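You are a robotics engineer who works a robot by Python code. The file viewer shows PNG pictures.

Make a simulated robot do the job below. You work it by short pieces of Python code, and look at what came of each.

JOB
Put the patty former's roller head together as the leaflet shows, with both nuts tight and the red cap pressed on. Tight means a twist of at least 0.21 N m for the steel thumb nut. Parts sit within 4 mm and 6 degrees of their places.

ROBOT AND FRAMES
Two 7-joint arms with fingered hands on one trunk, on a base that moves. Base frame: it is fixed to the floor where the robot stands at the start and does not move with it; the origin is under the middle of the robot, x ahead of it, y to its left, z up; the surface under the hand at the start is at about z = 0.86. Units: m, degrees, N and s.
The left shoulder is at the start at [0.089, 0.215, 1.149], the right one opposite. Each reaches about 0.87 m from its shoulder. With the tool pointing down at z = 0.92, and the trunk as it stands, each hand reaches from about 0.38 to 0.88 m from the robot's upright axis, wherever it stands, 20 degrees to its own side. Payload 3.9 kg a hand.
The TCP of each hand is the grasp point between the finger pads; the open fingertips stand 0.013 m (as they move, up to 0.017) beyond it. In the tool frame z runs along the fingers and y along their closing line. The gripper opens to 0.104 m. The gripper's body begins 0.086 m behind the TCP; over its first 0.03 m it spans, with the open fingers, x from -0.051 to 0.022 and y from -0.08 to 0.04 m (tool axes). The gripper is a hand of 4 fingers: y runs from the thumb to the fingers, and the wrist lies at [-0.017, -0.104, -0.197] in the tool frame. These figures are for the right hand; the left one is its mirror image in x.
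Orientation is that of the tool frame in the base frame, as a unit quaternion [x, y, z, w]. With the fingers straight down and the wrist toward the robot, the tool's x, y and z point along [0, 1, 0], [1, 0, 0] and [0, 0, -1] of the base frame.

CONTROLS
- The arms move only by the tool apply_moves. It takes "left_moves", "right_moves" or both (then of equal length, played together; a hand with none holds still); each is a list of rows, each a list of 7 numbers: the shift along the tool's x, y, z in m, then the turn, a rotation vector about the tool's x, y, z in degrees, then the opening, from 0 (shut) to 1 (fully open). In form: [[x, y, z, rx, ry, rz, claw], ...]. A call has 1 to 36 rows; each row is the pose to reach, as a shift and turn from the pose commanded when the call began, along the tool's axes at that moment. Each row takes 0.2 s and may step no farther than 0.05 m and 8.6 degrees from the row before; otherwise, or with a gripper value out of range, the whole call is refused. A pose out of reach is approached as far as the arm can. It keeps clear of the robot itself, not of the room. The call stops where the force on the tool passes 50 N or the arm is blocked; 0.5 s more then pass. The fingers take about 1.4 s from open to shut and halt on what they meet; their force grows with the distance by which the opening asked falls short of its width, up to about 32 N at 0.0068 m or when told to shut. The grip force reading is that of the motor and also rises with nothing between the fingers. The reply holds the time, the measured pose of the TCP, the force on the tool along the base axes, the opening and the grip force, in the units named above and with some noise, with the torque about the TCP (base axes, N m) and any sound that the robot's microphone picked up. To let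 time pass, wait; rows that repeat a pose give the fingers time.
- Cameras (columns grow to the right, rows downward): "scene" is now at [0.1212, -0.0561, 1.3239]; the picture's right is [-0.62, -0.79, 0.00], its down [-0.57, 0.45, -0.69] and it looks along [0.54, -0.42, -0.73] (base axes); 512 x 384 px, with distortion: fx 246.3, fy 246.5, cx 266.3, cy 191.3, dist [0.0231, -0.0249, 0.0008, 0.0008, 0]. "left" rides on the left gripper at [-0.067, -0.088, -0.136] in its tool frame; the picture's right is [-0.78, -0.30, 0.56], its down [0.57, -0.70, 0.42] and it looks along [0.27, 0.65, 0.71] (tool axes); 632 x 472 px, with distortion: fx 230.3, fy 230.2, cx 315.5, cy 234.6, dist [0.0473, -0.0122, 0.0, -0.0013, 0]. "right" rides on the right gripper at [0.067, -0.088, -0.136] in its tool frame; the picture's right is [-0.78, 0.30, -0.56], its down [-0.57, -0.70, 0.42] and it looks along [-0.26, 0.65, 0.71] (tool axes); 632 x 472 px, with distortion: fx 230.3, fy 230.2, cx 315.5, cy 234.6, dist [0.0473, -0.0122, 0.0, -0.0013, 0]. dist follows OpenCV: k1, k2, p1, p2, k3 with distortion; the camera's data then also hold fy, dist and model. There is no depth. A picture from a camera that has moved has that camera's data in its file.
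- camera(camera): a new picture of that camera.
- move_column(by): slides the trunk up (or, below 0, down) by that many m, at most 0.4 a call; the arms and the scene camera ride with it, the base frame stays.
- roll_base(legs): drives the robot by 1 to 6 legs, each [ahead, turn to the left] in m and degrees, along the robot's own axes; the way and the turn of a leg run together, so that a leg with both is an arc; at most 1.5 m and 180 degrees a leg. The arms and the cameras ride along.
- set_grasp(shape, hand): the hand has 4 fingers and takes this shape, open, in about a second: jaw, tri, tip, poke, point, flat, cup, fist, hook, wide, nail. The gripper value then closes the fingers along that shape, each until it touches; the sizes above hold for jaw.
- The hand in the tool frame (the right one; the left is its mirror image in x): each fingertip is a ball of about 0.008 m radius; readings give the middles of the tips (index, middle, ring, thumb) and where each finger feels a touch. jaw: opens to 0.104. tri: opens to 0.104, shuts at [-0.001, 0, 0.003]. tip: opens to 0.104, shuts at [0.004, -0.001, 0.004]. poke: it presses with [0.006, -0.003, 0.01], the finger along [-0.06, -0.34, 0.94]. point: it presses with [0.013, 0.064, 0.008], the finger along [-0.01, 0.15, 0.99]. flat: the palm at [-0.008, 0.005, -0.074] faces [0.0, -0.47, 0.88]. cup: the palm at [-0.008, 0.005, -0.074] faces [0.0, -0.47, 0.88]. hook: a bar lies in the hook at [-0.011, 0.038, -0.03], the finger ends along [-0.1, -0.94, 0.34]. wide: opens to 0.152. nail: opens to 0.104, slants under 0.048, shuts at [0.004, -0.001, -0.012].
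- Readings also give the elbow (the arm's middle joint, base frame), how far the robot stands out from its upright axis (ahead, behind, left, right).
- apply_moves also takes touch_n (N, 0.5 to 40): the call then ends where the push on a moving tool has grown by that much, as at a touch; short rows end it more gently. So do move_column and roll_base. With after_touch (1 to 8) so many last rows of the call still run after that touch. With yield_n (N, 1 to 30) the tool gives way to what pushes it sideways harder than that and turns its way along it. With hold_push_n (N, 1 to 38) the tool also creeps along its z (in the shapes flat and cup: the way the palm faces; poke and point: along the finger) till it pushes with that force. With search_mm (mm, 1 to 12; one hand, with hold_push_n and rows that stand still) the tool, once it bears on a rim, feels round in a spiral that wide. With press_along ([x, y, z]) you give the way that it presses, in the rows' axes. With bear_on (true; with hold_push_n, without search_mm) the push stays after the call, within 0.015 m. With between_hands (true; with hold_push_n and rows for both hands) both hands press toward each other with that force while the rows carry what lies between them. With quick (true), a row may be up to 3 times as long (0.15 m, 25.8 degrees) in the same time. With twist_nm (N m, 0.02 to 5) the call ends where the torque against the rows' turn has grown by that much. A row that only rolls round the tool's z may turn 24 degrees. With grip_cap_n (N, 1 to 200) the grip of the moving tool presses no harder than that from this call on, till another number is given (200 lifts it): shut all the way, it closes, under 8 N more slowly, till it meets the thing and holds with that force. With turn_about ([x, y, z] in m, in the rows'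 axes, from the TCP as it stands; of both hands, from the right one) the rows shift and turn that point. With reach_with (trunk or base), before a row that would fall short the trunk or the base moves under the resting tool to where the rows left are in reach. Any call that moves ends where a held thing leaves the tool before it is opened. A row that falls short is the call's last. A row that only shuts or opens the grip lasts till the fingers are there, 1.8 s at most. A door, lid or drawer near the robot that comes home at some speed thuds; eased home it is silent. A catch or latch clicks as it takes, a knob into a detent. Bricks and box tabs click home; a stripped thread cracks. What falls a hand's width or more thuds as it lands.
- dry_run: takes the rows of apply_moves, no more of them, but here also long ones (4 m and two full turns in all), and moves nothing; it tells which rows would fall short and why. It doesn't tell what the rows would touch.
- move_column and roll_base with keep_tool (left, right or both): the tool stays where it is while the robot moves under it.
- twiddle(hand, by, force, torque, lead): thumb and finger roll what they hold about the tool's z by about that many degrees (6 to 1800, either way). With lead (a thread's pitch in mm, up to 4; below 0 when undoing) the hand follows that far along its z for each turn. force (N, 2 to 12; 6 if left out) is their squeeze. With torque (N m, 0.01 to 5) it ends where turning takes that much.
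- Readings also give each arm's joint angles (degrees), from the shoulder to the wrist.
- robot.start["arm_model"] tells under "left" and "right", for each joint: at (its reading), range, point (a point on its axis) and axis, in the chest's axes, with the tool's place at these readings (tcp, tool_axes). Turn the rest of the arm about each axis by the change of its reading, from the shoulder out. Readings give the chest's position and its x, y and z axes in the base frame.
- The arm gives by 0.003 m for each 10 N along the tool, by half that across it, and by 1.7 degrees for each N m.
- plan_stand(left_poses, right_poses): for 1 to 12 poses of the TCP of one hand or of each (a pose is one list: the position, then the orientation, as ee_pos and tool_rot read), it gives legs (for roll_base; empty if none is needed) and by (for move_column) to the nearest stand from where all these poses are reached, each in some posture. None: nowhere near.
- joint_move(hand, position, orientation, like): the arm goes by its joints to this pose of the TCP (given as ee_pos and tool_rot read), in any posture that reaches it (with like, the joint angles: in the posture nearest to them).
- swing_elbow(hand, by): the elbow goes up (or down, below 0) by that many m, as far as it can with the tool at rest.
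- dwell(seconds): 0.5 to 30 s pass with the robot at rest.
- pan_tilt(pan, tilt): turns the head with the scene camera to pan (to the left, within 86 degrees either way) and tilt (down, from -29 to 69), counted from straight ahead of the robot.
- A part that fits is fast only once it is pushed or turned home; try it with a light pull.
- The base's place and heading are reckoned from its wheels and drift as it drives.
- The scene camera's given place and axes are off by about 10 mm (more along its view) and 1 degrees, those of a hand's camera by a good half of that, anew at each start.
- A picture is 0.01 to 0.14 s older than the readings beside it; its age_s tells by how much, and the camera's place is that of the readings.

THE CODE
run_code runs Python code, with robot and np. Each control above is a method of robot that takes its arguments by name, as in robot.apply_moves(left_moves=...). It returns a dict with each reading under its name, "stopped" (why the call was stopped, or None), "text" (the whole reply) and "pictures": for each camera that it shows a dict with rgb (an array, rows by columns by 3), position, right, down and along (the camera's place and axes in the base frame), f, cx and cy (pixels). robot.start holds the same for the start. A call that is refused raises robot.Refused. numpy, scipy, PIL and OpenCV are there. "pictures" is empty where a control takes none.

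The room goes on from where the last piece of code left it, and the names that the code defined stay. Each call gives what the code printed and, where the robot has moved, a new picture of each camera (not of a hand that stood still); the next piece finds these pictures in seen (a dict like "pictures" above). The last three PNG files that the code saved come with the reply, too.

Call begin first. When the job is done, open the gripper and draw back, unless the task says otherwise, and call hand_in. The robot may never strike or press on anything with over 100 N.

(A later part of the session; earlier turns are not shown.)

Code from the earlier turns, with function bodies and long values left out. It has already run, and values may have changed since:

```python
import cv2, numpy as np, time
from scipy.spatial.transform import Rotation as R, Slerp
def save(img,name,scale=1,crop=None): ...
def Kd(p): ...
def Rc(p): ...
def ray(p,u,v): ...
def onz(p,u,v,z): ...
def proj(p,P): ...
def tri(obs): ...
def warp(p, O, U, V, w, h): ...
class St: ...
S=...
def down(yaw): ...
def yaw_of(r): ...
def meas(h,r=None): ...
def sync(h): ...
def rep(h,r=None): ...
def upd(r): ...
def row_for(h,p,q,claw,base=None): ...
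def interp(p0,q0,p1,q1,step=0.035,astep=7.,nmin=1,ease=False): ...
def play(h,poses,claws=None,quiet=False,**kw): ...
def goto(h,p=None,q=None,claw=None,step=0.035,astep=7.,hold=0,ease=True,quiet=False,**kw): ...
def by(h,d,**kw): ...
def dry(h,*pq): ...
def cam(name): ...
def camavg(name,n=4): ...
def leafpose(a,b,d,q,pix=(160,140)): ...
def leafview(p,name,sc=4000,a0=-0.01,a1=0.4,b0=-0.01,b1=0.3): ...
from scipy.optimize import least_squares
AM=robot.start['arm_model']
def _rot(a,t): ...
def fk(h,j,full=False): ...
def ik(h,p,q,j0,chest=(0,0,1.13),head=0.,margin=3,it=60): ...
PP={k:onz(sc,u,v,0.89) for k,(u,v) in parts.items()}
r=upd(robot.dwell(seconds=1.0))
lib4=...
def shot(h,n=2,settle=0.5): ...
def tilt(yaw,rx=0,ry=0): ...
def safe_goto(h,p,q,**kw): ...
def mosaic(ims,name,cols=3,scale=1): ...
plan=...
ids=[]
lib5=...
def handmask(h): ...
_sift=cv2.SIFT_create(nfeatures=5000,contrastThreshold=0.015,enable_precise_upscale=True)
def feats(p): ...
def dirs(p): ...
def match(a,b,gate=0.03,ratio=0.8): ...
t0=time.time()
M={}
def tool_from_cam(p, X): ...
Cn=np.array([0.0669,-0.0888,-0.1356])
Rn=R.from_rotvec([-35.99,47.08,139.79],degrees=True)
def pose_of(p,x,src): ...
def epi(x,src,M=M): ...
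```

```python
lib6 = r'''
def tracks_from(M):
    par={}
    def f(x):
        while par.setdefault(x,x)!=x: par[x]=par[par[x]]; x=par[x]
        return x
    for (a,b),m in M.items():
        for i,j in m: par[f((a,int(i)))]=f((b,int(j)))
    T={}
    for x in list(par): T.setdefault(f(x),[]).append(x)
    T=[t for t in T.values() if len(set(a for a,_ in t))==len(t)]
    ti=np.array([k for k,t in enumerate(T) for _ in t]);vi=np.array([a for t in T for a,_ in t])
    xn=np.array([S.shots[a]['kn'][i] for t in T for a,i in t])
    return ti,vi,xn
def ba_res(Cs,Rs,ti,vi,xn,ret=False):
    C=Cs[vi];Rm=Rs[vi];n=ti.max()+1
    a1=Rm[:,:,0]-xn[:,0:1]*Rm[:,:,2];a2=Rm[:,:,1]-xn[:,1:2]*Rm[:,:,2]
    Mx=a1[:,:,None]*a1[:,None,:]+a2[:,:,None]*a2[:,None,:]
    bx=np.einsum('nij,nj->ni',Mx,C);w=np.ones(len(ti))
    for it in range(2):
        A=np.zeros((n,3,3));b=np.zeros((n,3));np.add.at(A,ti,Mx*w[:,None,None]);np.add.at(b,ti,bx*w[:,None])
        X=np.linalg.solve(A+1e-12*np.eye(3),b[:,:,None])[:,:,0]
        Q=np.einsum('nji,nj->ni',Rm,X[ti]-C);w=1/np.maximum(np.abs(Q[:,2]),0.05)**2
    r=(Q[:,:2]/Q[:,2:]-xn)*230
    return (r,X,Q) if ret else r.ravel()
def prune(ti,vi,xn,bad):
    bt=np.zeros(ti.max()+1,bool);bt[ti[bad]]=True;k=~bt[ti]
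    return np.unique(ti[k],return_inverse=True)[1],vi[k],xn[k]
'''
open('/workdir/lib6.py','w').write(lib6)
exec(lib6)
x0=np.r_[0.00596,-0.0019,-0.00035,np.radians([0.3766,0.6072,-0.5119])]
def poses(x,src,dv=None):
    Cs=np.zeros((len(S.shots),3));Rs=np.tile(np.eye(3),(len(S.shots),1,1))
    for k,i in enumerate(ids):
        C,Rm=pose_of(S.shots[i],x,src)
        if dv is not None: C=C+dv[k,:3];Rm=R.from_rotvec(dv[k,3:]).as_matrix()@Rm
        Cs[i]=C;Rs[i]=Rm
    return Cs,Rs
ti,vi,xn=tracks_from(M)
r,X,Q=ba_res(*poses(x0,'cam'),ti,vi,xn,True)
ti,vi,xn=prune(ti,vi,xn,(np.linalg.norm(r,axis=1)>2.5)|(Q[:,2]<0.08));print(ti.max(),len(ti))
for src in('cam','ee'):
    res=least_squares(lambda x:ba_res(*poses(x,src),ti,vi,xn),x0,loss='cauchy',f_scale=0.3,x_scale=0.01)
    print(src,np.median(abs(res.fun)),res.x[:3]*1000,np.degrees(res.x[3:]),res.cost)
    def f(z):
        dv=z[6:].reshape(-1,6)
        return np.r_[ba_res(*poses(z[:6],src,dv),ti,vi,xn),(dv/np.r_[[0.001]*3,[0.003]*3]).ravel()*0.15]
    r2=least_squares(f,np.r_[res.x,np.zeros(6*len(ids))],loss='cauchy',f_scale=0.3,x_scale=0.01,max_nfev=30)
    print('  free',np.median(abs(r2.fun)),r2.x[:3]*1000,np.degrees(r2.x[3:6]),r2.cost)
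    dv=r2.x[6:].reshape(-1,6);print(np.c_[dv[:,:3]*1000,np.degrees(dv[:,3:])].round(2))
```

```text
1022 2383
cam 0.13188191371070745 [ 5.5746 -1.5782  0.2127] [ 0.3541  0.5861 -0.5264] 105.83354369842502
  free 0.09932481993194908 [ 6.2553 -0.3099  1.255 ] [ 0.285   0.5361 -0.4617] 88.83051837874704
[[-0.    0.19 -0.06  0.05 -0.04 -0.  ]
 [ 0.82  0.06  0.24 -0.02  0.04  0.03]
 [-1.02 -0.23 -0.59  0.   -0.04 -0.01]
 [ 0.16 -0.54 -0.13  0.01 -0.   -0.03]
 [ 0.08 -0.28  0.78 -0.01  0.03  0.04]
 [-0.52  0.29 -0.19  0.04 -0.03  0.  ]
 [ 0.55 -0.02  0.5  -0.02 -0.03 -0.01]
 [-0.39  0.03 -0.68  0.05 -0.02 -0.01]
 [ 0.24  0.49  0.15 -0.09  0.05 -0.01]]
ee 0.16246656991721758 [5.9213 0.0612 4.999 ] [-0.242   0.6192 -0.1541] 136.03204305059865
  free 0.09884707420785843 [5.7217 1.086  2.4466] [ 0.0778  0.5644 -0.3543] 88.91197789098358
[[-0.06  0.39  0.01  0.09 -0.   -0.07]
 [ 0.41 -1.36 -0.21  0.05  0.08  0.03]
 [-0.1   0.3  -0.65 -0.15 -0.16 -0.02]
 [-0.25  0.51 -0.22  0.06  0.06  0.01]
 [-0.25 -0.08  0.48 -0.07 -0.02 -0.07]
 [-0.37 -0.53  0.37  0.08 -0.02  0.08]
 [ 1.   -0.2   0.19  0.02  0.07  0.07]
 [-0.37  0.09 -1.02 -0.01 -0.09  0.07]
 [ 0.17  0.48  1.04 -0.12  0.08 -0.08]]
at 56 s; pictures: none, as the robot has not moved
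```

```python
lib7 = r'''
def jcost(h,j):
    rg=np.array(AM[h]['range']);u=(np.array(j)-rg.mean(1))/(rg[:,1]-rg[:,0])*2
    return float(np.sum(u**4)+0.6*np.exp(-((j[1]-107)/22)**2)+(1 if j[1]>100 else 0))
def seeds(h):
    sg=np.array([1,1,1,1,1,1,1]) if h=='right' else np.array([1,1,-1,1,-1,-1,-1])
    return [sg*np.array(x) for x in ([0,65,65,120,85,-100,20],[40,70,60,110,85,-85,70],[90,70,60,100,90,-85,130],[70,40,60,80,90,-90,90],[30,45,30,90,60,-70,0],[100,30,70,60,100,-85,125],[50,60,50,100,60,-70,40],[60,50,30,70,100,-60,100])]
def best_ik(h,p,q,cz=None):
    ch=np.array(S.last['chest position']);
    if cz is not None: ch[2]=cz
    out=[]
    for j0 in seeds(h):
        j,e=ik(h,p,q,j0,ch,S.last['robot x, y, heading'][2],it=30)
        if e<1e-3: out.append((jcost(h,j),j))
    if not out: return None,None
    c,j=min(out,key=lambda x:x[0]); return j,c
def jmove(h,p,q,like=None):
    if like is None: like=best_ik(h,p,q)[0]
    kw={} if like is None else dict(like=[float(x) for x in like])
    r=upd(robot.joint_move(hand=h,position=[float(x) for x in p],orientation=[float(x) for x in q.as_quat()],**kw))
    S.cmd[h]=(np.array(p,float),q)
    if r['stopped'] or np.linalg.norm(meas(h)[0]-p)>0.006: sync(h)
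    rep(h);print(r[h+'_joint angles'])
def column(d,**kw):
    r=upd(robot.move_column(by=float(d),**kw)); upd(robot.dwell(seconds=0.5)); sync('left');sync('right'); print('chest',S.last['chest position'],r['stopped'])
'''
open('/workdir/lib7.py','w').write(lib7)
exec(lib7)
for k,z,yaw in [('holeL',0.9,-15),('holeL',1.05,-15),('holeL',0.9,-60),('holeL',0.9,30),('bu3',0.89,-15),('n2',0.89,-15),('scr',0.92,0),('w1',0.89,0),('shaftA',0.98,0),('y1',0.89,-10),('crank',0.9,-20)]:
    print(k,z,yaw)
    for cz in(1.13,1.22,1.3):
        j,c=best_ik('right',[*PP[k][:2],z],down(yaw),cz)
        print('    ',cz,None if j is None else (j.round(0),round(c,2)))
```

```text
holeL 0.9 -15
     1.13 (array([ -6.,  57.,   9., 126.,  48., -77.,  25.]), 0.58)
     1.22 (array([ -8.,  45.,   3., 120.,  36., -70.,  18.]), 0.4)
     1.3 (array([ -5.,  74., -27., 112.,  33., -39.,  48.]), 0.24)
holeL 1.05 -15
     1.13 (array([  3.,  78.,  20., 125.,  73., -84.,  32.]), 0.75)
     1.22 (array([ -3.,  65.,  13., 128.,  57., -80.,  28.]), 0.66)
     1.3 (array([ -6.,  55.,   7., 125.,  45., -75.,  24.]), 0.55)
holeL 0.9 -60
     1.13 (array([  5.,  69., -11., 128.,  32., -94.,  82.]), 0.91)
     1.22 (array([  1.,  64., -21., 121.,  21., -85.,  85.]), 0.61)
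     1.3 (array([ -4.,  37., -15., 109.,   1., -80.,  69.]), 0.38)
holeL 0.9 30
     1.13 (array([  0.,  65.,  11., 112.,  87., -76., -28.]), 0.42)
     1.22 (array([ -2.,  55.,   6., 108.,  78., -72., -34.]), 0.31)
     1.3 (array([  2.,  71., -18., 101.,  90., -47., -38.]), 0.22)
bu3 0.89 -15
     1.13 None
     1.22 (array([-24.,  -1., -18., 141., -11., -82.,   5.]), 1.57)
     1.3 (array([-15.,  55., -37., 133.,  -2., -61.,  61.]), 0.72)
n2 0.89 -15
     1.13 (array([  -9.,  -10.,  -48.,  136.,  -37., -102.,   22.]), 1.83)
     1.22 (array([-10.,  11., -50., 132., -27., -90.,  41.]), 1.07)
     1.3 (array([-10.,  21., -52., 123., -24., -78.,  54.]), 0.61)
scr 0.92 0
     1.13 (array([  54.,   33.,  -66.,  134.,   29., -101.,   80.]), 1.25)
     1.22 (array([ 31.,  24., -65., 125.,   5., -95.,  65.]), 0.86)
     1.3 (array([ 17.,  19., -64., 115.,  -8., -83.,  58.]), 0.52)
w1 0.89 0
     1.13 (array([ 60.,  35., -66., 112.,  34., -82.,  70.]), 0.43)
     1.22 (array([ 49.,  30., -68., 105.,  22., -75.,  68.]), 0.31)
     1.3 (array([ 39.,  24., -68.,  94.,  12., -67.,  65.]), 0.23)
shaftA 0.98 0
     1.13 (array([ 87.,  24., -71.,  65.,  61., -65.,  49.]), 0.23)
     1.22 (array([ 78.,  20., -72.,  62.,  53., -59.,  51.]), 0.21)
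     1.3 (array([ 72.,  14., -74.,  54.,  47., -52.,  51.]), 0.22)
y1 0.89 -10
     1.13 (array([ 79.,  24., -73.,  54.,  56., -57.,  50.]), 0.19)
     1.22 (array([ 72.,  16., -74.,  42.,  52., -48.,  49.]), 0.24)
     1.3 None
crank 0.9 -20
     1.13 (array([ 60.,  59., -62.,  99.,  47., -67.,  63.]), 0.19)
     1.22 (array([ 51.,  53., -63.,  92.,  37., -60.,  65.]), 0.14)
     1.3 (array([ 34.,  33., -41.,  80.,  19., -60.,  49.]), 0.1)
at 56 s; pictures: none, as the robot has not moved
```

```python
column(0.12)
p=np.array([0.42,-0.42,1.15]);q=down(-15)
j,c=best_ik('right',p,q);print(j,c)
jmove('right',p,q,j)
print(S.last['right_elbow'],S.last['chest position'])
```

```text
chest [-0.0002, -0.0007, 1.2427] None
[ 18.1955  75.613    0.8664 132.7913  64.9896 -87.4569  46.1815] 0.9530604715336358
right t=61.0 pos [ 0.4192 -0.4198  1.1504] yaw -15.3 z [ 0.  0. -1.] F [-0.4, -0.2, 0.2] T [0.01, 0.03, 0.0] w 0.0301 g 0.1 stop: None
[18.1, 75.9, 0.4, 133.0, 64.7, -87.1, 46.7]
[0.0189, -0.5206, 1.1908] [-0.0004, 0.0006, 1.2451]
at 61 s; pictures: scene, right, left
```

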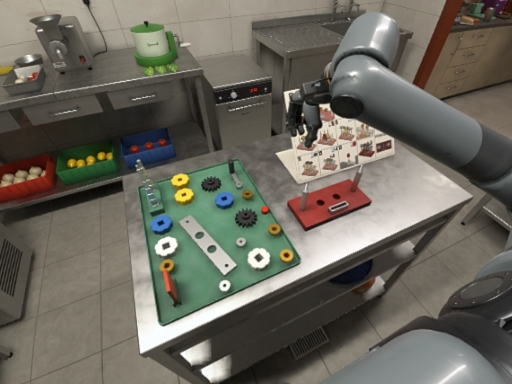

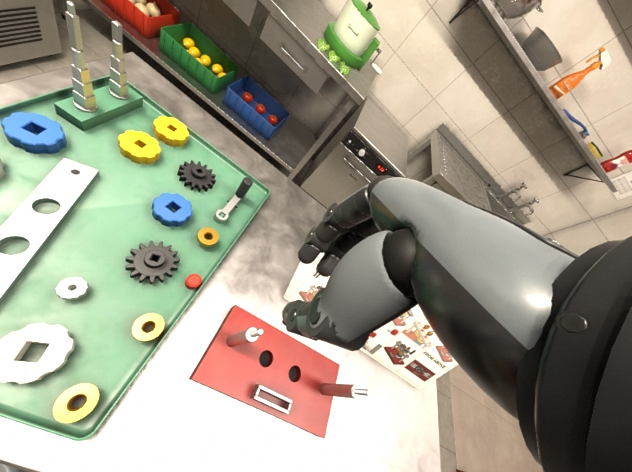

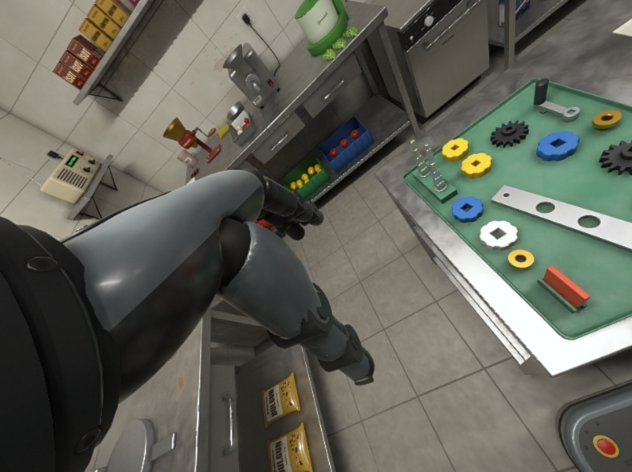

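```python
ids=[i for i in ids]
new=[]
plan=[([0.38,-0.53,1.05],tilt(-15)),([0.36,-0.60,1.04],tilt(-50)),([0.34,-0.64,1.04],tilt(-85)),([0.40,-0.62,1.05],tilt(-30,20,0)),([0.38,-0.66,1.05],tilt(5,0,0)),([0.36,-0.62,1.05],tilt(40,0,0)),([0.42,-0.50,1.05],tilt(70,0,0)),
([0.50,-0.40,1.0],tilt(40,0,0)),([0.52,-0.36,0.99],tilt(0,0,0)),([0.62,-0.36,1.0],tilt(0,0,0)),([0.68,-0.30,1.0],tilt(-5,0,0)),([0.62,-0.24,1.0],tilt(15,0,0)),([0.55,-0.17,1.0],tilt(30,0,0)),([0.47,-0.16,1.0],tilt(20,15,0)),([0.45,-0.28,0.99],tilt(-30,0,0)),([0.45,-0.38,1.0],tilt(-40,15,0))]
for p,q in plan:
    if safe_goto('right',p,q,quiet=True) is not None: new.append(shot('right')['id']); print(new[-1],S.last['right_joint angles'],S.last['chest position'][2],(meas('right')[0]-p)*1000)
ids+=new
mosaic([S.shots[i]['rgb'] for i in new[:6]],'a.png');mosaic([S.shots[i]['rgb'] for i in new[6:12]],'b.png');mosaic([S.shots[i]['rgb'] for i in new[12:]],'c.png',2)
```

```text
9 [-8.7, 67.0, 14.8, 125.1, 58.6, -73.6, 25.4] 1.2451 [ 0.4 -2.   0.8]
10 [-6.9, 66.3, 10.5, 120.2, 40.5, -83.2, 55.3] 1.2451 [-0.5 -0.1 -1. ]
11 [3.2, 65.4, 2.1, 112.9, 30.8, -102.0, 82.5] 1.2451 [0.6 0.2 0. ]
12 [22.9, 67.9, -3.9, 92.8, 63.0, -93.9, 25.0] 1.2455 [-0.4  0.3  0.5]
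13 [7.4, 65.4, 16.8, 92.1, 78.1, -78.9, -21.4] 1.2455 [-0.3 -2.5  0.4]
14 [12.3, 65.5, 16.2, 86.9, 94.1, -94.2, -53.0] 1.2455 [ 0.3  0.6 -1.7]
15 [28.2, 61.3, -1.6, 90.5, 100.2, -101.5, -62.3] 1.2433 [-0.9 -0.3  0. ]
16 [26.0, 52.6, -12.6, 104.4, 77.0, -78.1, -25.0] 1.2433 [-0.1  0.   1.9]
17 [23.4, 46.2, -22.0, 115.0, 39.3, -77.1, 26.6] 1.2433 [-0.9  0.7  1.6]
18 [41.0, 38.0, -28.6, 91.5, 40.2, -73.5, 22.1] 1.2433 [-1.9 -1.6 -0.1]
19 [52.0, 26.9, -35.3, 76.4, 33.0, -72.4, 30.2] 1.2433 [ 0.7  0.7 -0.2]
20 [44.1, 31.6, -35.2, 95.2, 41.4, -74.1, 18.6] 1.2454 [-1.4 -1.7  0.8]
21 [38.6, 32.5, -37.4, 110.3, 45.3, -77.1, 13.9] 1.2454 [-0.7  1.4  0. ]
22 [39.0, 31.9, -40.7, 119.5, 44.4, -97.9, 31.6] 1.2454 [-0.5  2.2 -1.1]
23 [20.8, 39.4, -36.7, 130.0, 12.0, -101.2, 66.7] 1.2454 [ 0.2 -0.1 -1.4]
24 [23.0, 41.3, -18.5, 119.1, 32.3, -108.1, 60.7] 1.2449 [ 1.9  1.2 -0.9]
at 97 s; pictures: scene, right, a.png, b.png, c.png
```

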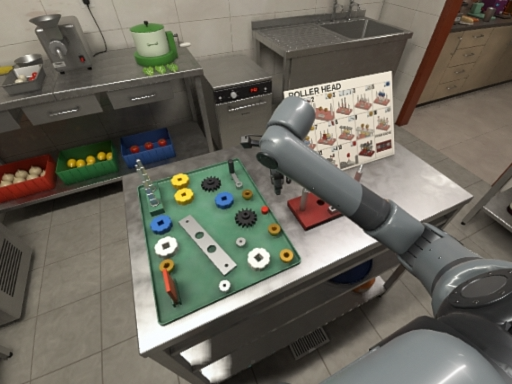

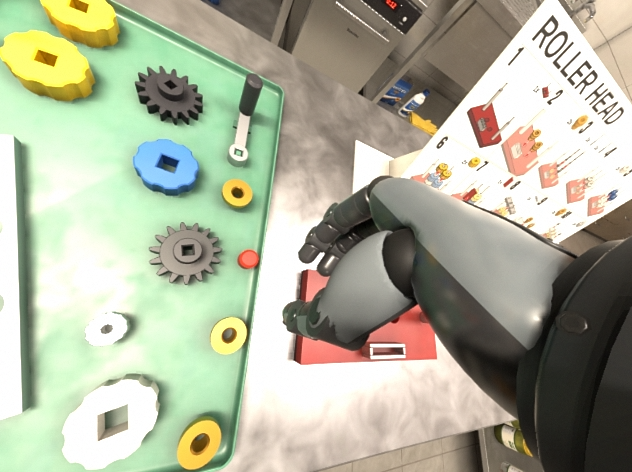

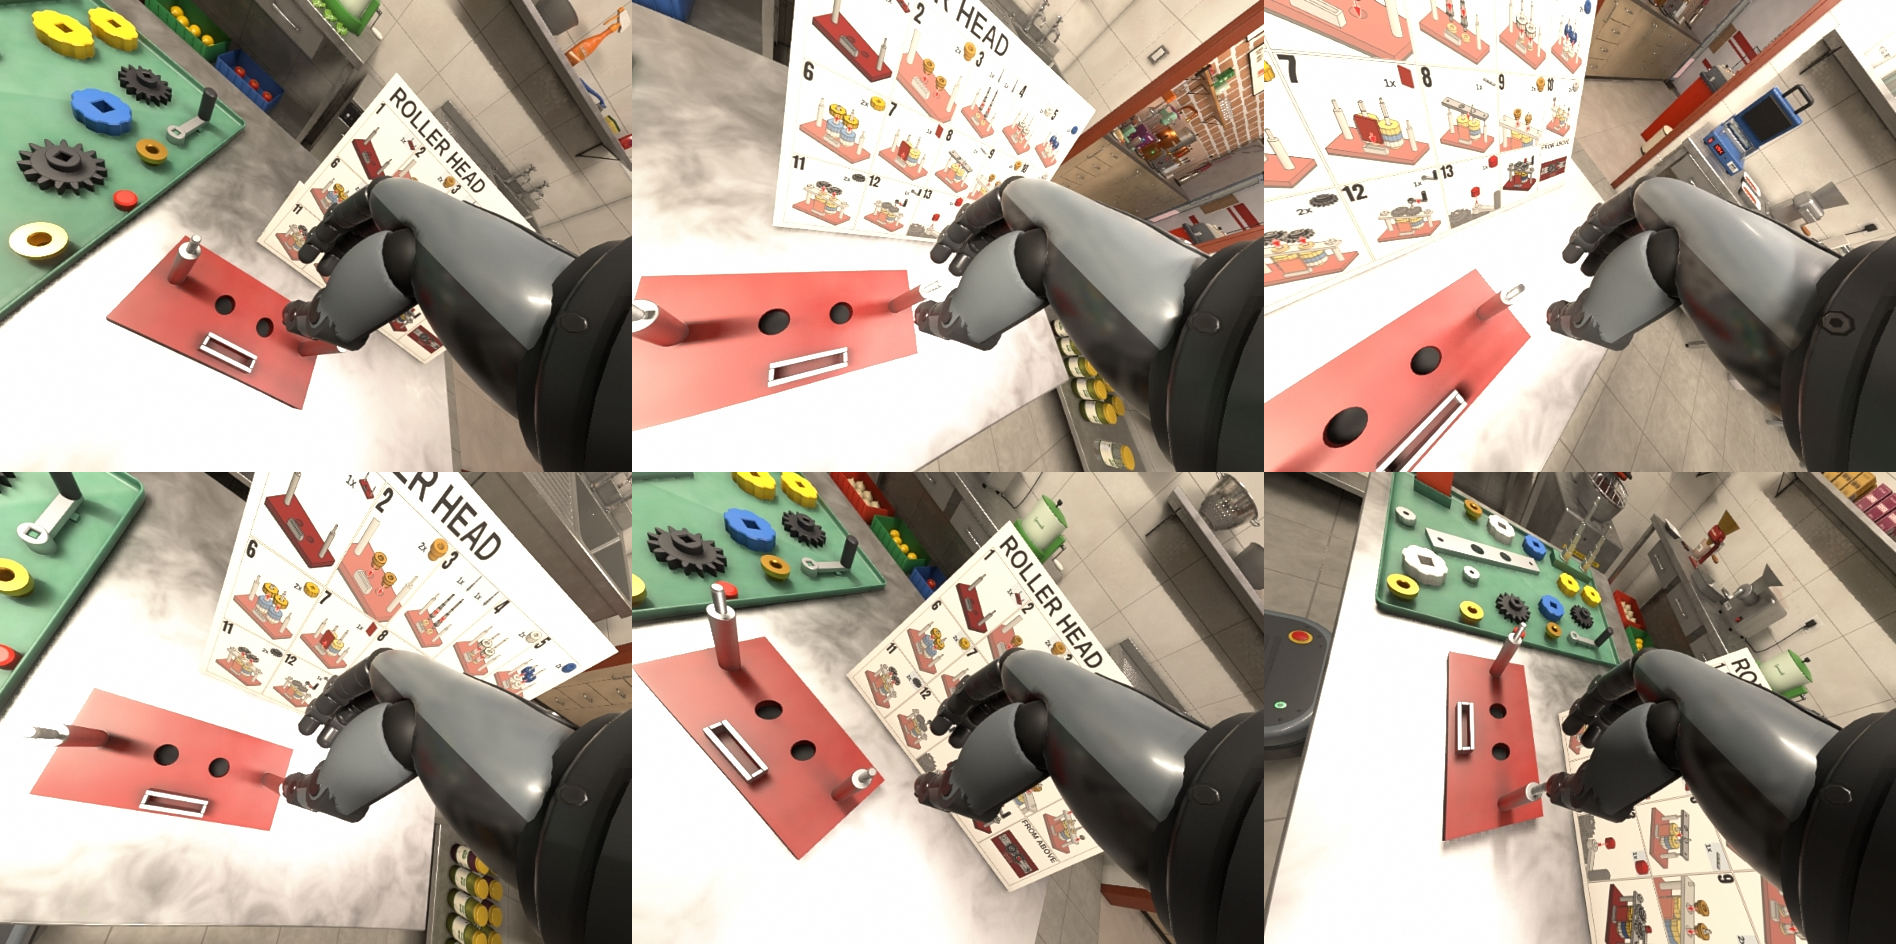

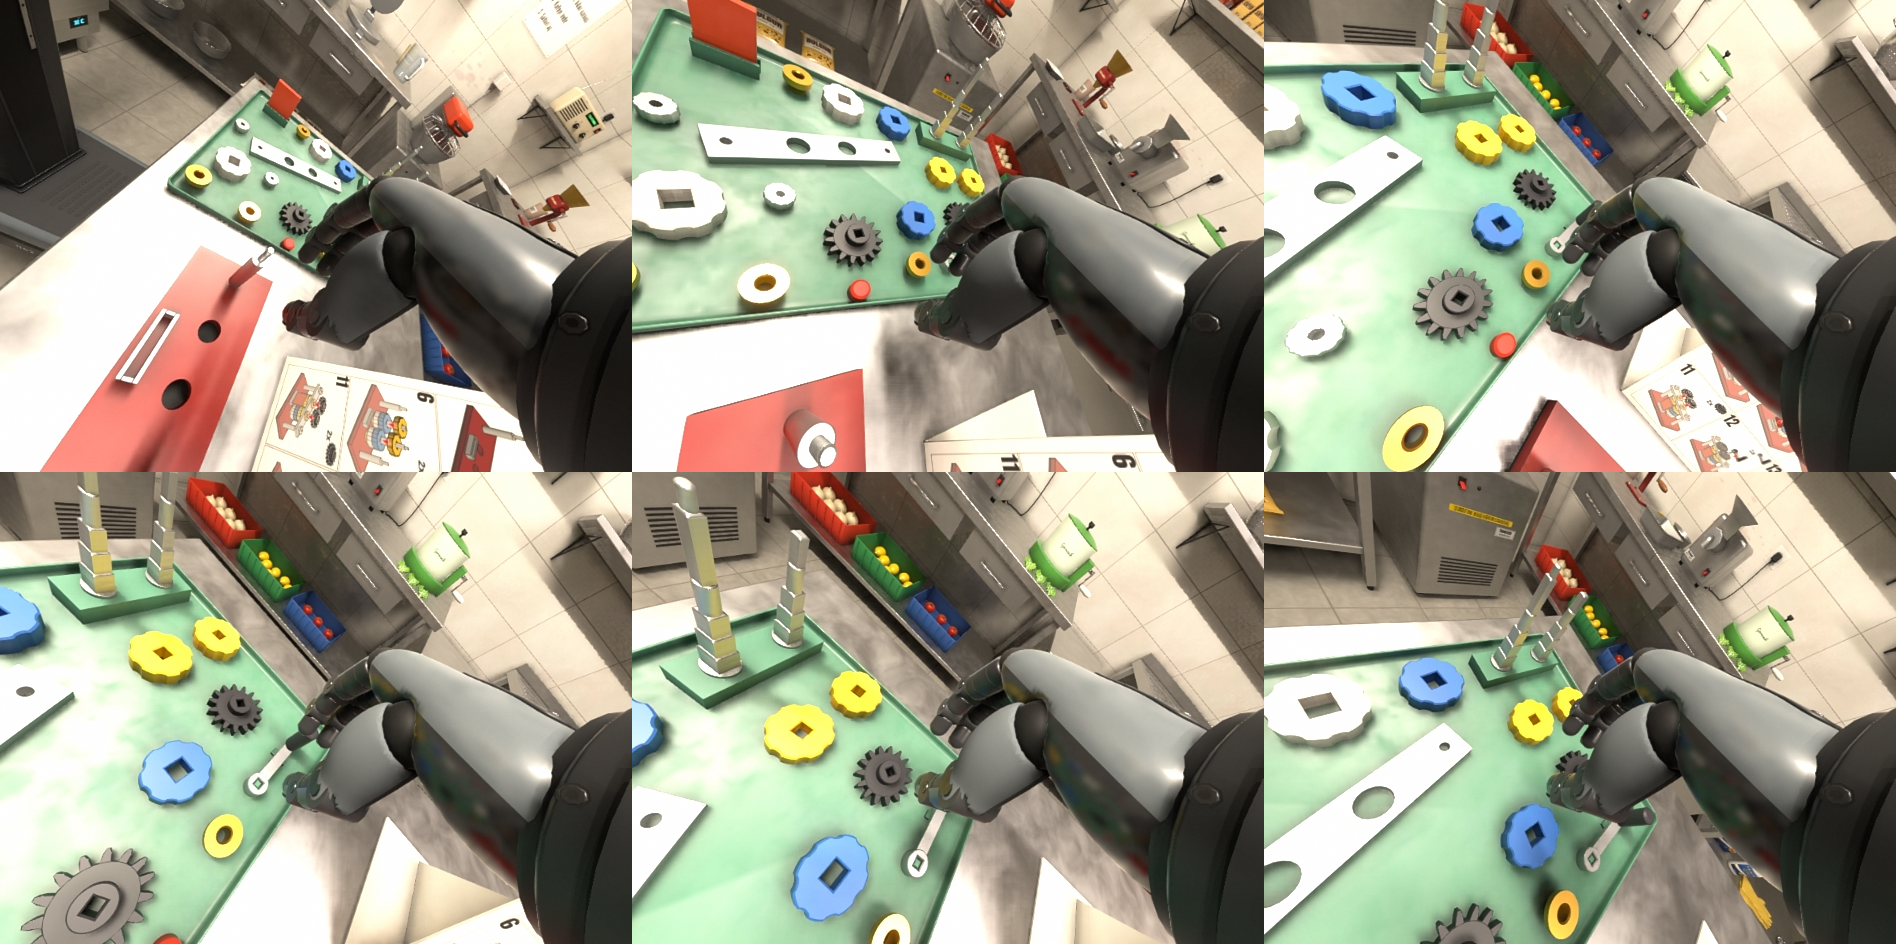

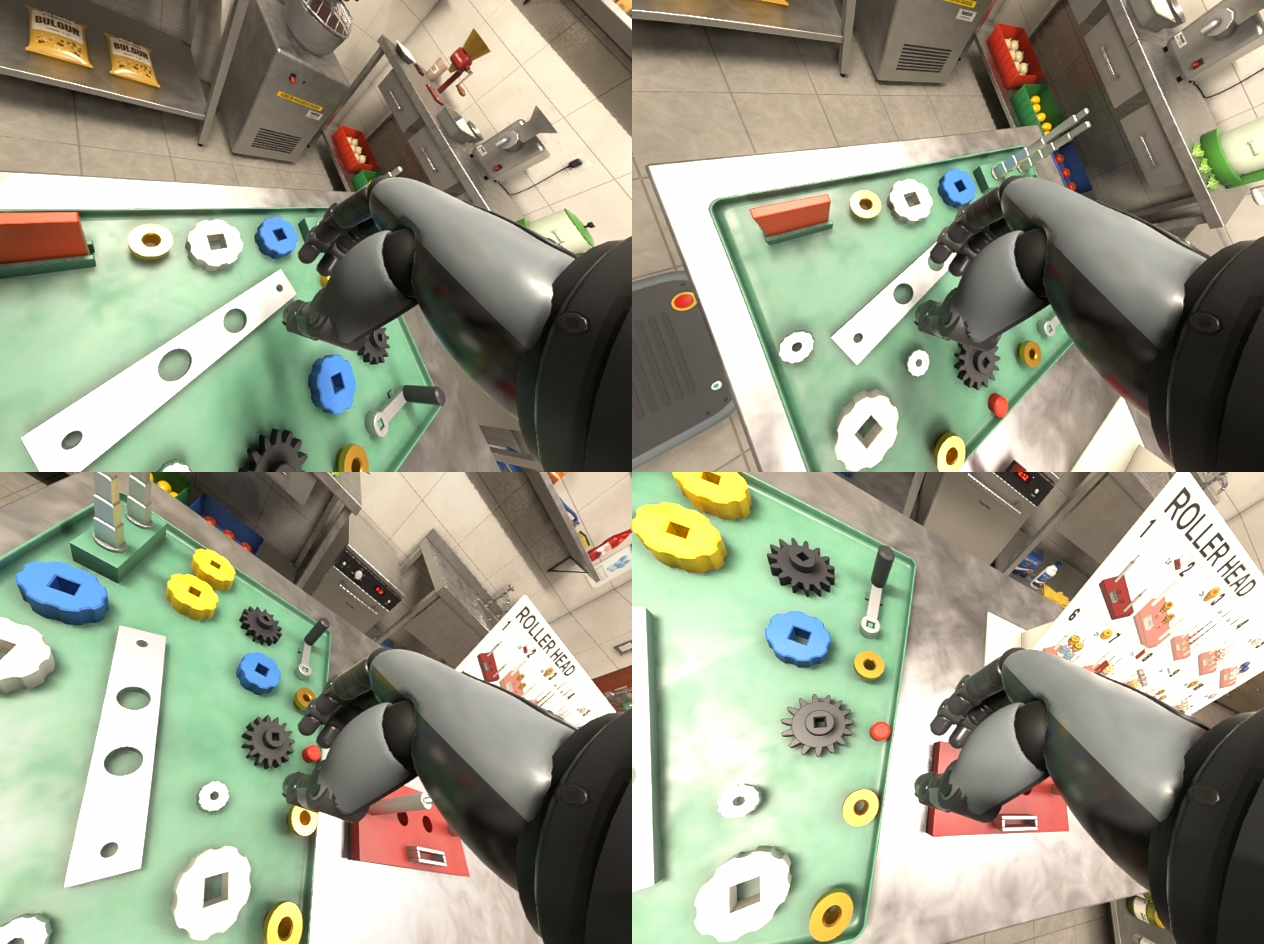

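```python
t0=time.time()
for a in ids:
    for b in ids:
        if a<b and (a,b) not in M and b>=9:
            m=match(S.shots[a],S.shots[b],gate=0.025); 
            if len(m)>12: M[a,b]=m
x0=np.r_[0.0058,-0.001,0.0005,np.radians([0.33,0.57,-0.5])]
# epipolar prefilter
e=epi(x0,'cam',M);k=0;M2={}
for key,m in M.items():
    ee_=e[k:k+len(m)];k+=len(m);g=abs(ee_)<1.8
    if g.sum()>8: M2[key]=m[g]
ti,vi,xn=tracks_from(M2)
r,X,Q=ba_res(*poses(x0,'cam'),ti,vi,xn,True)
ti,vi,xn=prune(ti,vi,xn,(np.linalg.norm(r,axis=1)>2.0)|(Q[:,2]<0.08));print(ti.max(),len(ti),np.bincount(vi),time.time()-t0)
def xin(z): 
    r2=(xn**2).sum(1,keepdims=True)
    return xn*(1+z[0]+z[3]*r2)+z[1:3]
res=least_squares(lambda x:ba_res(*poses(x,'cam'),ti,vi,xn),x0,loss='cauchy',f_scale=0.3,x_scale=0.01)
print(np.median(abs(res.fun)),res.x[:3]*1000,np.degrees(res.x[3:]),res.cost)
res1=least_squares(lambda x:ba_res(*poses(x[:6],'cam'),ti,vi,xin(x[6:])),np.r_[res.x,0,0,0,0],loss='cauchy',f_scale=0.3,x_scale=0.01)
print(np.median(abs(res1.fun)),res1.x[:3]*1000,np.degrees(res1.x[3:6]),res1.x[6:],res1.cost,time.time()-t0)
def f(z):
    dv=z[10:].reshape(-1,6)
    return np.r_[ba_res(*poses(z[:6],'cam',dv),ti,vi,xin(z[6:10])),(dv/np.r_[[0.001]*3,[0.003]*3]).ravel()*0.15]
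r2=least_squares(f,np.r_[res1.x,np.zeros(6*len(ids))],loss='cauchy',f_scale=0.3,x_scale=0.01,max_nfev=12)
print('  free',np.median(abs(r2.fun)),r2.x[:3]*1000,np.degrees(r2.x[3:6]),r2.x[6:10],r2.cost,time.time()-t0)
dv=r2.x[10:].reshape(-1,6)
for k,i in enumerate(ids):
    p=S.shots[i];C1,R1=pose_of(p,np.zeros(6),'cam');C2,R2=pose_of(p,np.zeros(6),'ee')
    print(i,(dv[k,:3]*1000).round(2),np.degrees(dv[k,3:]).round(2),' ee-cam',((C2-C1)*1000).round(2),R.from_matrix(R2@R1.T).as_rotvec(degrees=True).round(2))
```

```text
2936 8453 [435 574 435 404 349 353 311 315 353 433 545 144 346 387 316 210 353 338 319 267 286 305 204 253 218] 11.913591861724854
0.21994654336990244 [ 4.9762 -0.1943  1.3628] [ 0.1469  0.5808 -0.4   ] 555.9420288834644
0.21671317205476326 [ 4.5527 -0.6761  0.6444] [ 0.2303  0.5579 -0.4371] [-0.0014  0.0015  0.0026 -0.0014] 549.4459191089935 14.89714503288269
  free 0.11927146543235734 [ 5.8245 -1.1187  0.1848] [ 0.2664  0.5293 -0.4419] [-0.002   0.0014  0.0029 -0.0007] 348.4829443449852 49.583749294281006
0 [ 0.26  0.45 -0.11] [ 0.07 -0.05  0.01]  ee-cam [-0.06  0.14  0.03] [-0.03 -0.03  0.06]
1 [ 0.96 -0.15  0.04] [0.   0.03 0.06]  ee-cam [0.3 1.3 0.5] [-0.12 -0.01 -0.01]
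2 [-0.83 -0.87 -0.59] [0.06 0.03 0.02]  ee-cam [-0.75 -0.71 -0.28] [0.14 0.19 0.03]
3 [ 0.51 -0.92 -0.26] [ 0.05  0.01 -0.01]  ee-cam [ 0.84 -1.52 -0.1 ] [-0.02 -0.07 -0.05]
4 [-0.04 -0.41  1.16] [0.03 0.02 0.02]  ee-cam [ 0.18 -0.15  0.4 ] [0.1  0.06 0.11]
5 [-0.55 -0.09 -0.31] [ 0.02 -0.04 -0.03]  ee-cam [-0.08  0.26 -0.73] [-0.05  0.01 -0.08]
6 [0.45 0.02 1.14] [ 0.   -0.05 -0.04]  ee-cam [-0.95  0.22  0.4 ] [ 0.07 -0.05 -0.09]
7 [-0.73  0.72  0.83] [ 0.05  0.01 -0.02]  ee-cam [0.09 0.02 0.51] [ 0.08  0.11 -0.07]
8 [0.13 0.62 0.37] [-0.08  0.02 -0.05]  ee-cam [ 0.23 -0.02 -0.6 ] [-0.01 -0.01  0.06]
9 [0.08 0.93 1.48] [ 0.01  0.04 -0.04]  ee-cam [ 1.52 -0.04  1.5 ] [0.03 0.04 0.03]
10 [0.04 0.02 0.38] [ 0.08 -0.08  0.1 ]  ee-cam [-0.27  1.04 -0.21] [ 0.04 -0.1  -0.09]
11 [-0.79  0.64 -0.56] [-0.06 -0.18  0.05]  ee-cam [-1.02  1.77 -0.34] [-0.11 -0.05  0.11]
12 [0.34 0.82 0.25] [0.03 0.   0.04]  ee-cam [-0.35  2.97  0.04] [-0.   -0.06  0.03]
13 [ 0.61  0.04 -0.02] [-0.07 -0.   -0.01]  ee-cam [ 0.63 -1.29 -0.4 ] [-0.06  0.01 -0.01]
14 [ 0.35 -0.84  0.77] [-0.06 -0.01 -0.07]  ee-cam [ 1.06  0.8  -0.59] [-0.1  -0.11 -0.11]
15 [-0.16 -0.64 -0.09] [-0.06 -0.07 -0.02]  ee-cam [-0.99 -1.14 -0.95] [-0.04 -0.1   0.02]
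16 [-0.42  1.07  0.36] [-0.07 -0.03 -0.08]  ee-cam [0.27 0.69 0.19] [ 0.03 -0.05 -0.1 ]
17 [-0.23 -0.78 -1.33] [-0.01 -0.02 -0.09]  ee-cam [-0.8   1.02 -1.91] [-0.03  0.01 -0.08]
18 [-0.68 -0.77 -1.56] [-0.01 -0.07 -0.06]  ee-cam [-1.69 -1.48 -1.44] [ 0.06 -0.12 -0.07]
19 [-0.41 -0.49 -1.17] [0.01 0.02 0.03]  ee-cam [-0.63 -0.03 -0.78] [ 0.08 -0.03  0.22]
20 [ 1.51  0.08 -1.03] [ 0.01 -0.08  0.11]  ee-cam [ 1.25  0.29 -0.45] [ 0.15 -0.19  0.11]
21 [-0.7 -0.2  0.5] [-0.02 -0.01 -0.11]  ee-cam [-0.68  0.2   0.62] [ 0.06  0.11 -0.04]
22 [0.03 0.49 0.98] [ 0.01 -0.01  0.13]  ee-cam [-0.9   0.57 -0.15] [0.02 0.06 0.21]
23 [ 0.79 -0.53 -0.54] [ 0.04 -0.02 -0.07]  ee-cam [-0.62 -0.4  -1.38] [ 0.11 -0.06 -0.  ]
24 [-0.1   0.98 -0.9 ] [0.01 0.05 0.08]  ee-cam [-0.18  1.91 -1.54] [ 0.07 -0.06  0.09]
at 97 s; pictures: none, as the robot has not moved
```

```python
XH={'right':np.r_[0.0058,-0.0008,0.0006,np.radians([0.22,0.55,-0.43])]}
# refit with plain intrinsics, free views
def f(z):
    dv=z[6:].reshape(-1,6)
    return np.r_[ba_res(*poses(z[:6],'cam',dv),ti,vi,xn),(dv/np.r_[[0.0007]*3,[0.001]*3]).ravel()*0.3]
r3=least_squares(f,np.r_[r2.x[:6],r2.x[10:]],loss='cauchy',f_scale=0.3,x_scale=0.01,max_nfev=12)
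print(r3.x[:3]*1000,np.degrees(r3.x[3:6]),r3.cost)
XH['right']=r3.x[:6].copy()
Cs,Rs=poses(r3.x[:6],'cam',r3.x[6:].reshape(-1,6))
rr,X,Q=ba_res(Cs,Rs,ti,vi,xn,True)
# true vs commanded
for (p,q),i in zip(plan,new):
    sh=S.shots[i]
    Rb=Rs[i]@R.from_rotvec(XH['right'][3:]).as_matrix().T; Cb=Cs[i]-Rb@XH['right'][:3]
    qt=R.from_matrix(Rb)*Rn.inv(); pt=Cb-qt.apply(Cn)
    print(i,'true-cmd',((pt-p)*1000).round(1),(qt*q.inv()).as_rotvec(degrees=True).round(2),' true-ee',((pt-sh['ee'])*1000).round(1))
# map
desc=np.zeros((len(ti),128),np.float32)
for k in range(len(ti)):
    sh=S.shots[vi[k]];j=np.argmin(((sh['kn']-xn[k])**2).sum(1));desc[k]=sh['desc'][j]
cnt=np.bincount(ti);err=np.sqrt(np.bincount(ti,(rr**2).sum(1))/cnt)
ok=((cnt>=3)&(err<0.5))[ti]
MAP=dict(X=X[ti][ok],desc=desc[ok],tid=ti[ok],C=Cs[vi][ok]);print(ok.sum(),len(set(ti[ok])))
for i in ids: S.shots[i]['Cba']=Cs[i];S.shots[i]['Rba']=Rs[i]
```

```text
[ 6.4586 -0.5063  0.427 ] [ 0.1567  0.5325 -0.4331] 354.3346431036195
9 true-cmd [-1.3 -1.4  0.9] [-0.03  0.01  0.14]  true-ee [-1.7  0.6  0.1]
10 true-cmd [-0.  -1.1 -0.2] [0.25 0.01 0.06]  true-ee [ 0.5 -1.   0.8]
11 true-cmd [ 1.2 -1.   0.3] [-0.15  0.24  0.18]  true-ee [ 0.6 -1.2  0.3]
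12 true-cmd [ 0.  -1.9  0.9] [-0.11  0.17  0.01]  true-ee [ 0.4 -2.2  0.4]
13 true-cmd [-0.6 -1.3  1. ] [-0.12  0.23 -0.07]  true-ee [-0.3  1.2  0.6]
14 true-cmd [-0.9 -0.8 -0.7] [-0.04 -0.08 -0.19]  true-ee [-1.2 -1.4  1. ]
15 true-cmd [-0.1  0.3  0.3] [-0.1   0.1  -0.33]  true-ee [0.8 0.6 0.3]
16 true-cmd [-1.   0.4  1.8] [ 0.13 -0.04  0.21]  true-ee [-0.9  0.4 -0.1]
17 true-cmd [-0.1 -0.9  2. ] [ 0.17 -0.03  0.  ]  true-ee [ 0.8 -1.6  0.4]
18 true-cmd [-0.8 -0.8 -0.4] [ 0.17 -0.03  0.03]  true-ee [ 1.1  0.8 -0.3]
19 true-cmd [ 0.8  0.  -0.8] [0.01 0.12 0.06]  true-ee [ 0.1 -0.7 -0.6]
20 true-cmd [-1.2 -2.  -0.3] [-0.1  -0.21 -0.12]  true-ee [ 0.2 -0.3 -1.1]
21 true-cmd [-0.4  1.  -0.4] [ 0.22  0.14 -0.04]  true-ee [ 0.3 -0.4 -0.4]
22 true-cmd [ 0.7  2.  -0.5] [-0.01  0.11 -0.07]  true-ee [ 1.2 -0.2  0.6]
23 true-cmd [ 1.5 -0.6 -0.7] [ 0.02  0.07 -0.05]  true-ee [ 1.3 -0.5  0.7]
24 true-cmd [ 1.7 -0.  -0.2] [ 0.14 -0.12  0.23]  true-ee [-0.2 -1.2  0.7]
3466 844
at 97 s; pictures: none, as the robot has not moved
```

```python
lib8 = r'''
def calib(p):
    # picture dict with calibrated pose
    h=p['hand'];o=dict(p)
    if h not in XH: return o
    x=XH[h];Rb=Rc(p);U,_,V=np.linalg.svd(Rb);Rb=U@V
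    Cb=np.array(p['position'])
    if 'ee' in p and h in CN: Cb=0.6*Cb+0.4*(p['ee']+Rb@RN[h].inv().apply(CN[h]))
    C=Cb+Rb@x[:3];Rm=Rb@R.from_rotvec(x[3:]).as_matrix()
    return setpose(o,C,Rm)
def setpose(p,C,Rm):
    o=dict(p);o['position']=np.array(C);o['right'],o['down'],o['along']=Rm.T;o['cal']=True;return o
def moved(p,d): return setpose(p,p['position']+d[:3],R.from_rotvec(d[3:6]).as_matrix()@Rc(p))
def tcp_of(p):
    h=p['hand'];x=XH[h]
    Rb=Rc(p)@R.from_rotvec(x[3:]).as_matrix().T;Cb=p['position']-Rb@x[:3]
    q=R.from_matrix(Rb)*RN[h].inv();return Cb-q.apply(CN[h]),q
def pnp(p,X,uv,sp=0.001,sr=0.0012,fs=0.3):
    def f(d): return np.r_[(proj(moved(p,d),X)-uv).ravel(),d/np.r_[[sp]*3,[sr]*3]*0.3]
    r=least_squares(f,np.zeros(6),loss='cauchy',f_scale=fs,x_scale=0.001)
    return moved(p,r.x),r.x,np.median(abs(r.fun))
def localize(p,rad=3.,verbose=True,**kw):
    feats(p);c=p if p.get('cal') else calib(p)
    Q=(MAP['X']-c['position'])@Rc(c)
    g=np.where((Q[:,2]>0.05)&(abs(Q[:,0])<1.45*Q[:,2])&(abs(Q[:,1])<1.1*Q[:,2]))[0]
    uv=proj(c,MAP['X'][g])
    D=np.sqrt(np.maximum(2-2*MAP['desc'][g]@p['desc'].T,0))
    D[np.linalg.norm(uv[:,None]-p['kp'][None],axis=2)>rad]=9
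    j=np.argmin(D,0);i=np.where(D[j,np.arange(len(j))]<0.42)[0]
    X=MAP['X'][g[j[i]]]
    o,d,m=pnp(c,X,p['kp'][i],**kw)
    if verbose: print('loc n',len(i),'near',int((np.linalg.norm(X-c['position'],axis=1)<0.45).sum()),'d',(d[:3]*1000).round(2),np.degrees(d[3:]).round(2),'med %.2f'%m)
    o['locX']=X;o['locuv']=p['kp'][i]
    return o
'''
open('/workdir/lib8.py','w').write(lib8)
exec(lib8)
CN={'right':Cn};RN={'right':Rn}
goto('right',[0.36,-0.58,1.05],down(-35))
ref=shot('right',3);L=localize(ref);p0,q0=tcp_of(L);c0=S.cmd['right'][0].copy();e0=ref['ee']
print('true-cmd',(p0-c0)*1000)
g0=cv2.cvtColor(ref['rgb'],cv2.COLOR_RGB2GRAY);uv0=L['locuv'].astype(np.float32)
Xr=np.array([ray(L,*u)[0]+ray(L,*u)[1]*np.linalg.norm(x-L['position']) for u,x in zip(uv0,L['locX'])])
for d in [(1,0,0),(1,0,0),(-1,0,0),(-1,0,0),(0,.5,0),(0,.5,0),(0,-1,0),(0,0,-2),(0,0,-2),(0,0,4),(0,0,0)]:
    by('right',np.array(d)*0.001,quiet=True);sh=shot('right',2)
    u1,st,_=cv2.calcOpticalFlowPyrLK(g0,cv2.cvtColor(sh['rgb'],cv2.COLOR_RGB2GRAY),uv0,None,winSize=(13,13),maxLevel=1)
    k=st[:,0]>0;o,dd,m=pnp(L,Xr[k],u1[k],sp=0.01,sr=0.01,fs=0.1);p1,q1=tcp_of(o)
    print('cmd',((S.cmd['right'][0]-c0)*1000).round(1),'true',((p1-p0)*1000).round(2),(q1*q0.inv()).as_rotvec(degrees=True).round(2),'ee',((sh['ee']-e0)*1000).round(1),'cam',((sh['position']-ref['position'])*1000).round(1),round(m,3))
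    S.shots.pop()
```

```text
right t=99.3 pos [ 0.3609 -0.582   1.0506] yaw -34.8 z [ 0.002  0.001 -1.   ] F [-0.2, -0.7, 0.4] T [0.05, -0.02, -0.02] w 0.0301 g 0.1 stop: None
loc n 229 near 179 d [-0.29 -0.51 -0.19] [ 0.01 -0.07  0.02] med 0.15
true-cmd [ 0.8878 -2.2901  0.9881]
cmd [1. 0. 0.] true [ 0.91  0.72 -0.07] [-0.   -0.01 -0.  ] ee [ 0.9  0.6 -0.7] cam [0.8 0.8 0.2] 0.057
cmd [2. 0. 0.] true [ 1.66  1.47 -0.17] [ 0.   -0.01 -0.  ] ee [ 1.6  1.3 -0.6] cam [ 1.2  1.5 -0.9] 0.049
cmd [1. 0. 0.] true [ 0.39  1.33 -1.38] [ 0.01  0.01 -0.01] ee [ 0.8  2.4 -1.2] cam [ 0.4  1.  -1.5] 0.055
cmd [0. 0. 0.] true [-0.94  1.2  -1.44] [ 0.    0.01 -0.02] ee [-1.6  0.9 -1.3] cam [-0.1  1.6 -2.4] 0.112
cmd [0.  0.5 0. ] true [-1.03  1.13 -1.4 ] [ 0.    0.01 -0.01] ee [-1.6  0.9 -1.3] cam [-0.2  1.6 -2.3] 0.065
cmd [0. 1. 0.] true [-0.91  1.06 -0.5 ] [-0.    0.   -0.01] ee [-1.7  0.4 -0.1] cam [-1.   1.3  0. ] 0.048
cmd [ 0. -0.  0.] true [-0.41  0.6  -0.76] [-0.01 -0.01 -0.  ] ee [-0.2  0.1 -0.1] cam [-1.   0.8 -1.5] 0.037
cmd [ 0. -0. -2.] true [-0.26  0.58 -3.01] [ 0.01  0.01 -0.01] ee [ 0.4  0.3 -4. ] cam [ 0.2  1.3 -2.8] 0.045
cmd [ 0. -0. -4.] true [-0.85  1.16 -5.22] [ 0.01 -0.   -0.01] ee [-0.3  1.6 -7.4] cam [-0.7  0.8 -6.8] 0.046
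cmd [ 0. -0.  0.] true [-0.68  1.01 -1.56] [-0.    0.   -0.01] ee [-2.2  0.6 -1.5] cam [ 0.   0.1 -1.9] 0.07
cmd [ 0. -0.  0.] true [-0.65  1.05 -1.62] [ 0.   -0.01 -0.01] ee [-2.2  0.6 -1.5] cam [ 0.   0.1 -2. ] 0.031
at 110 s; pictures: scene, right
```

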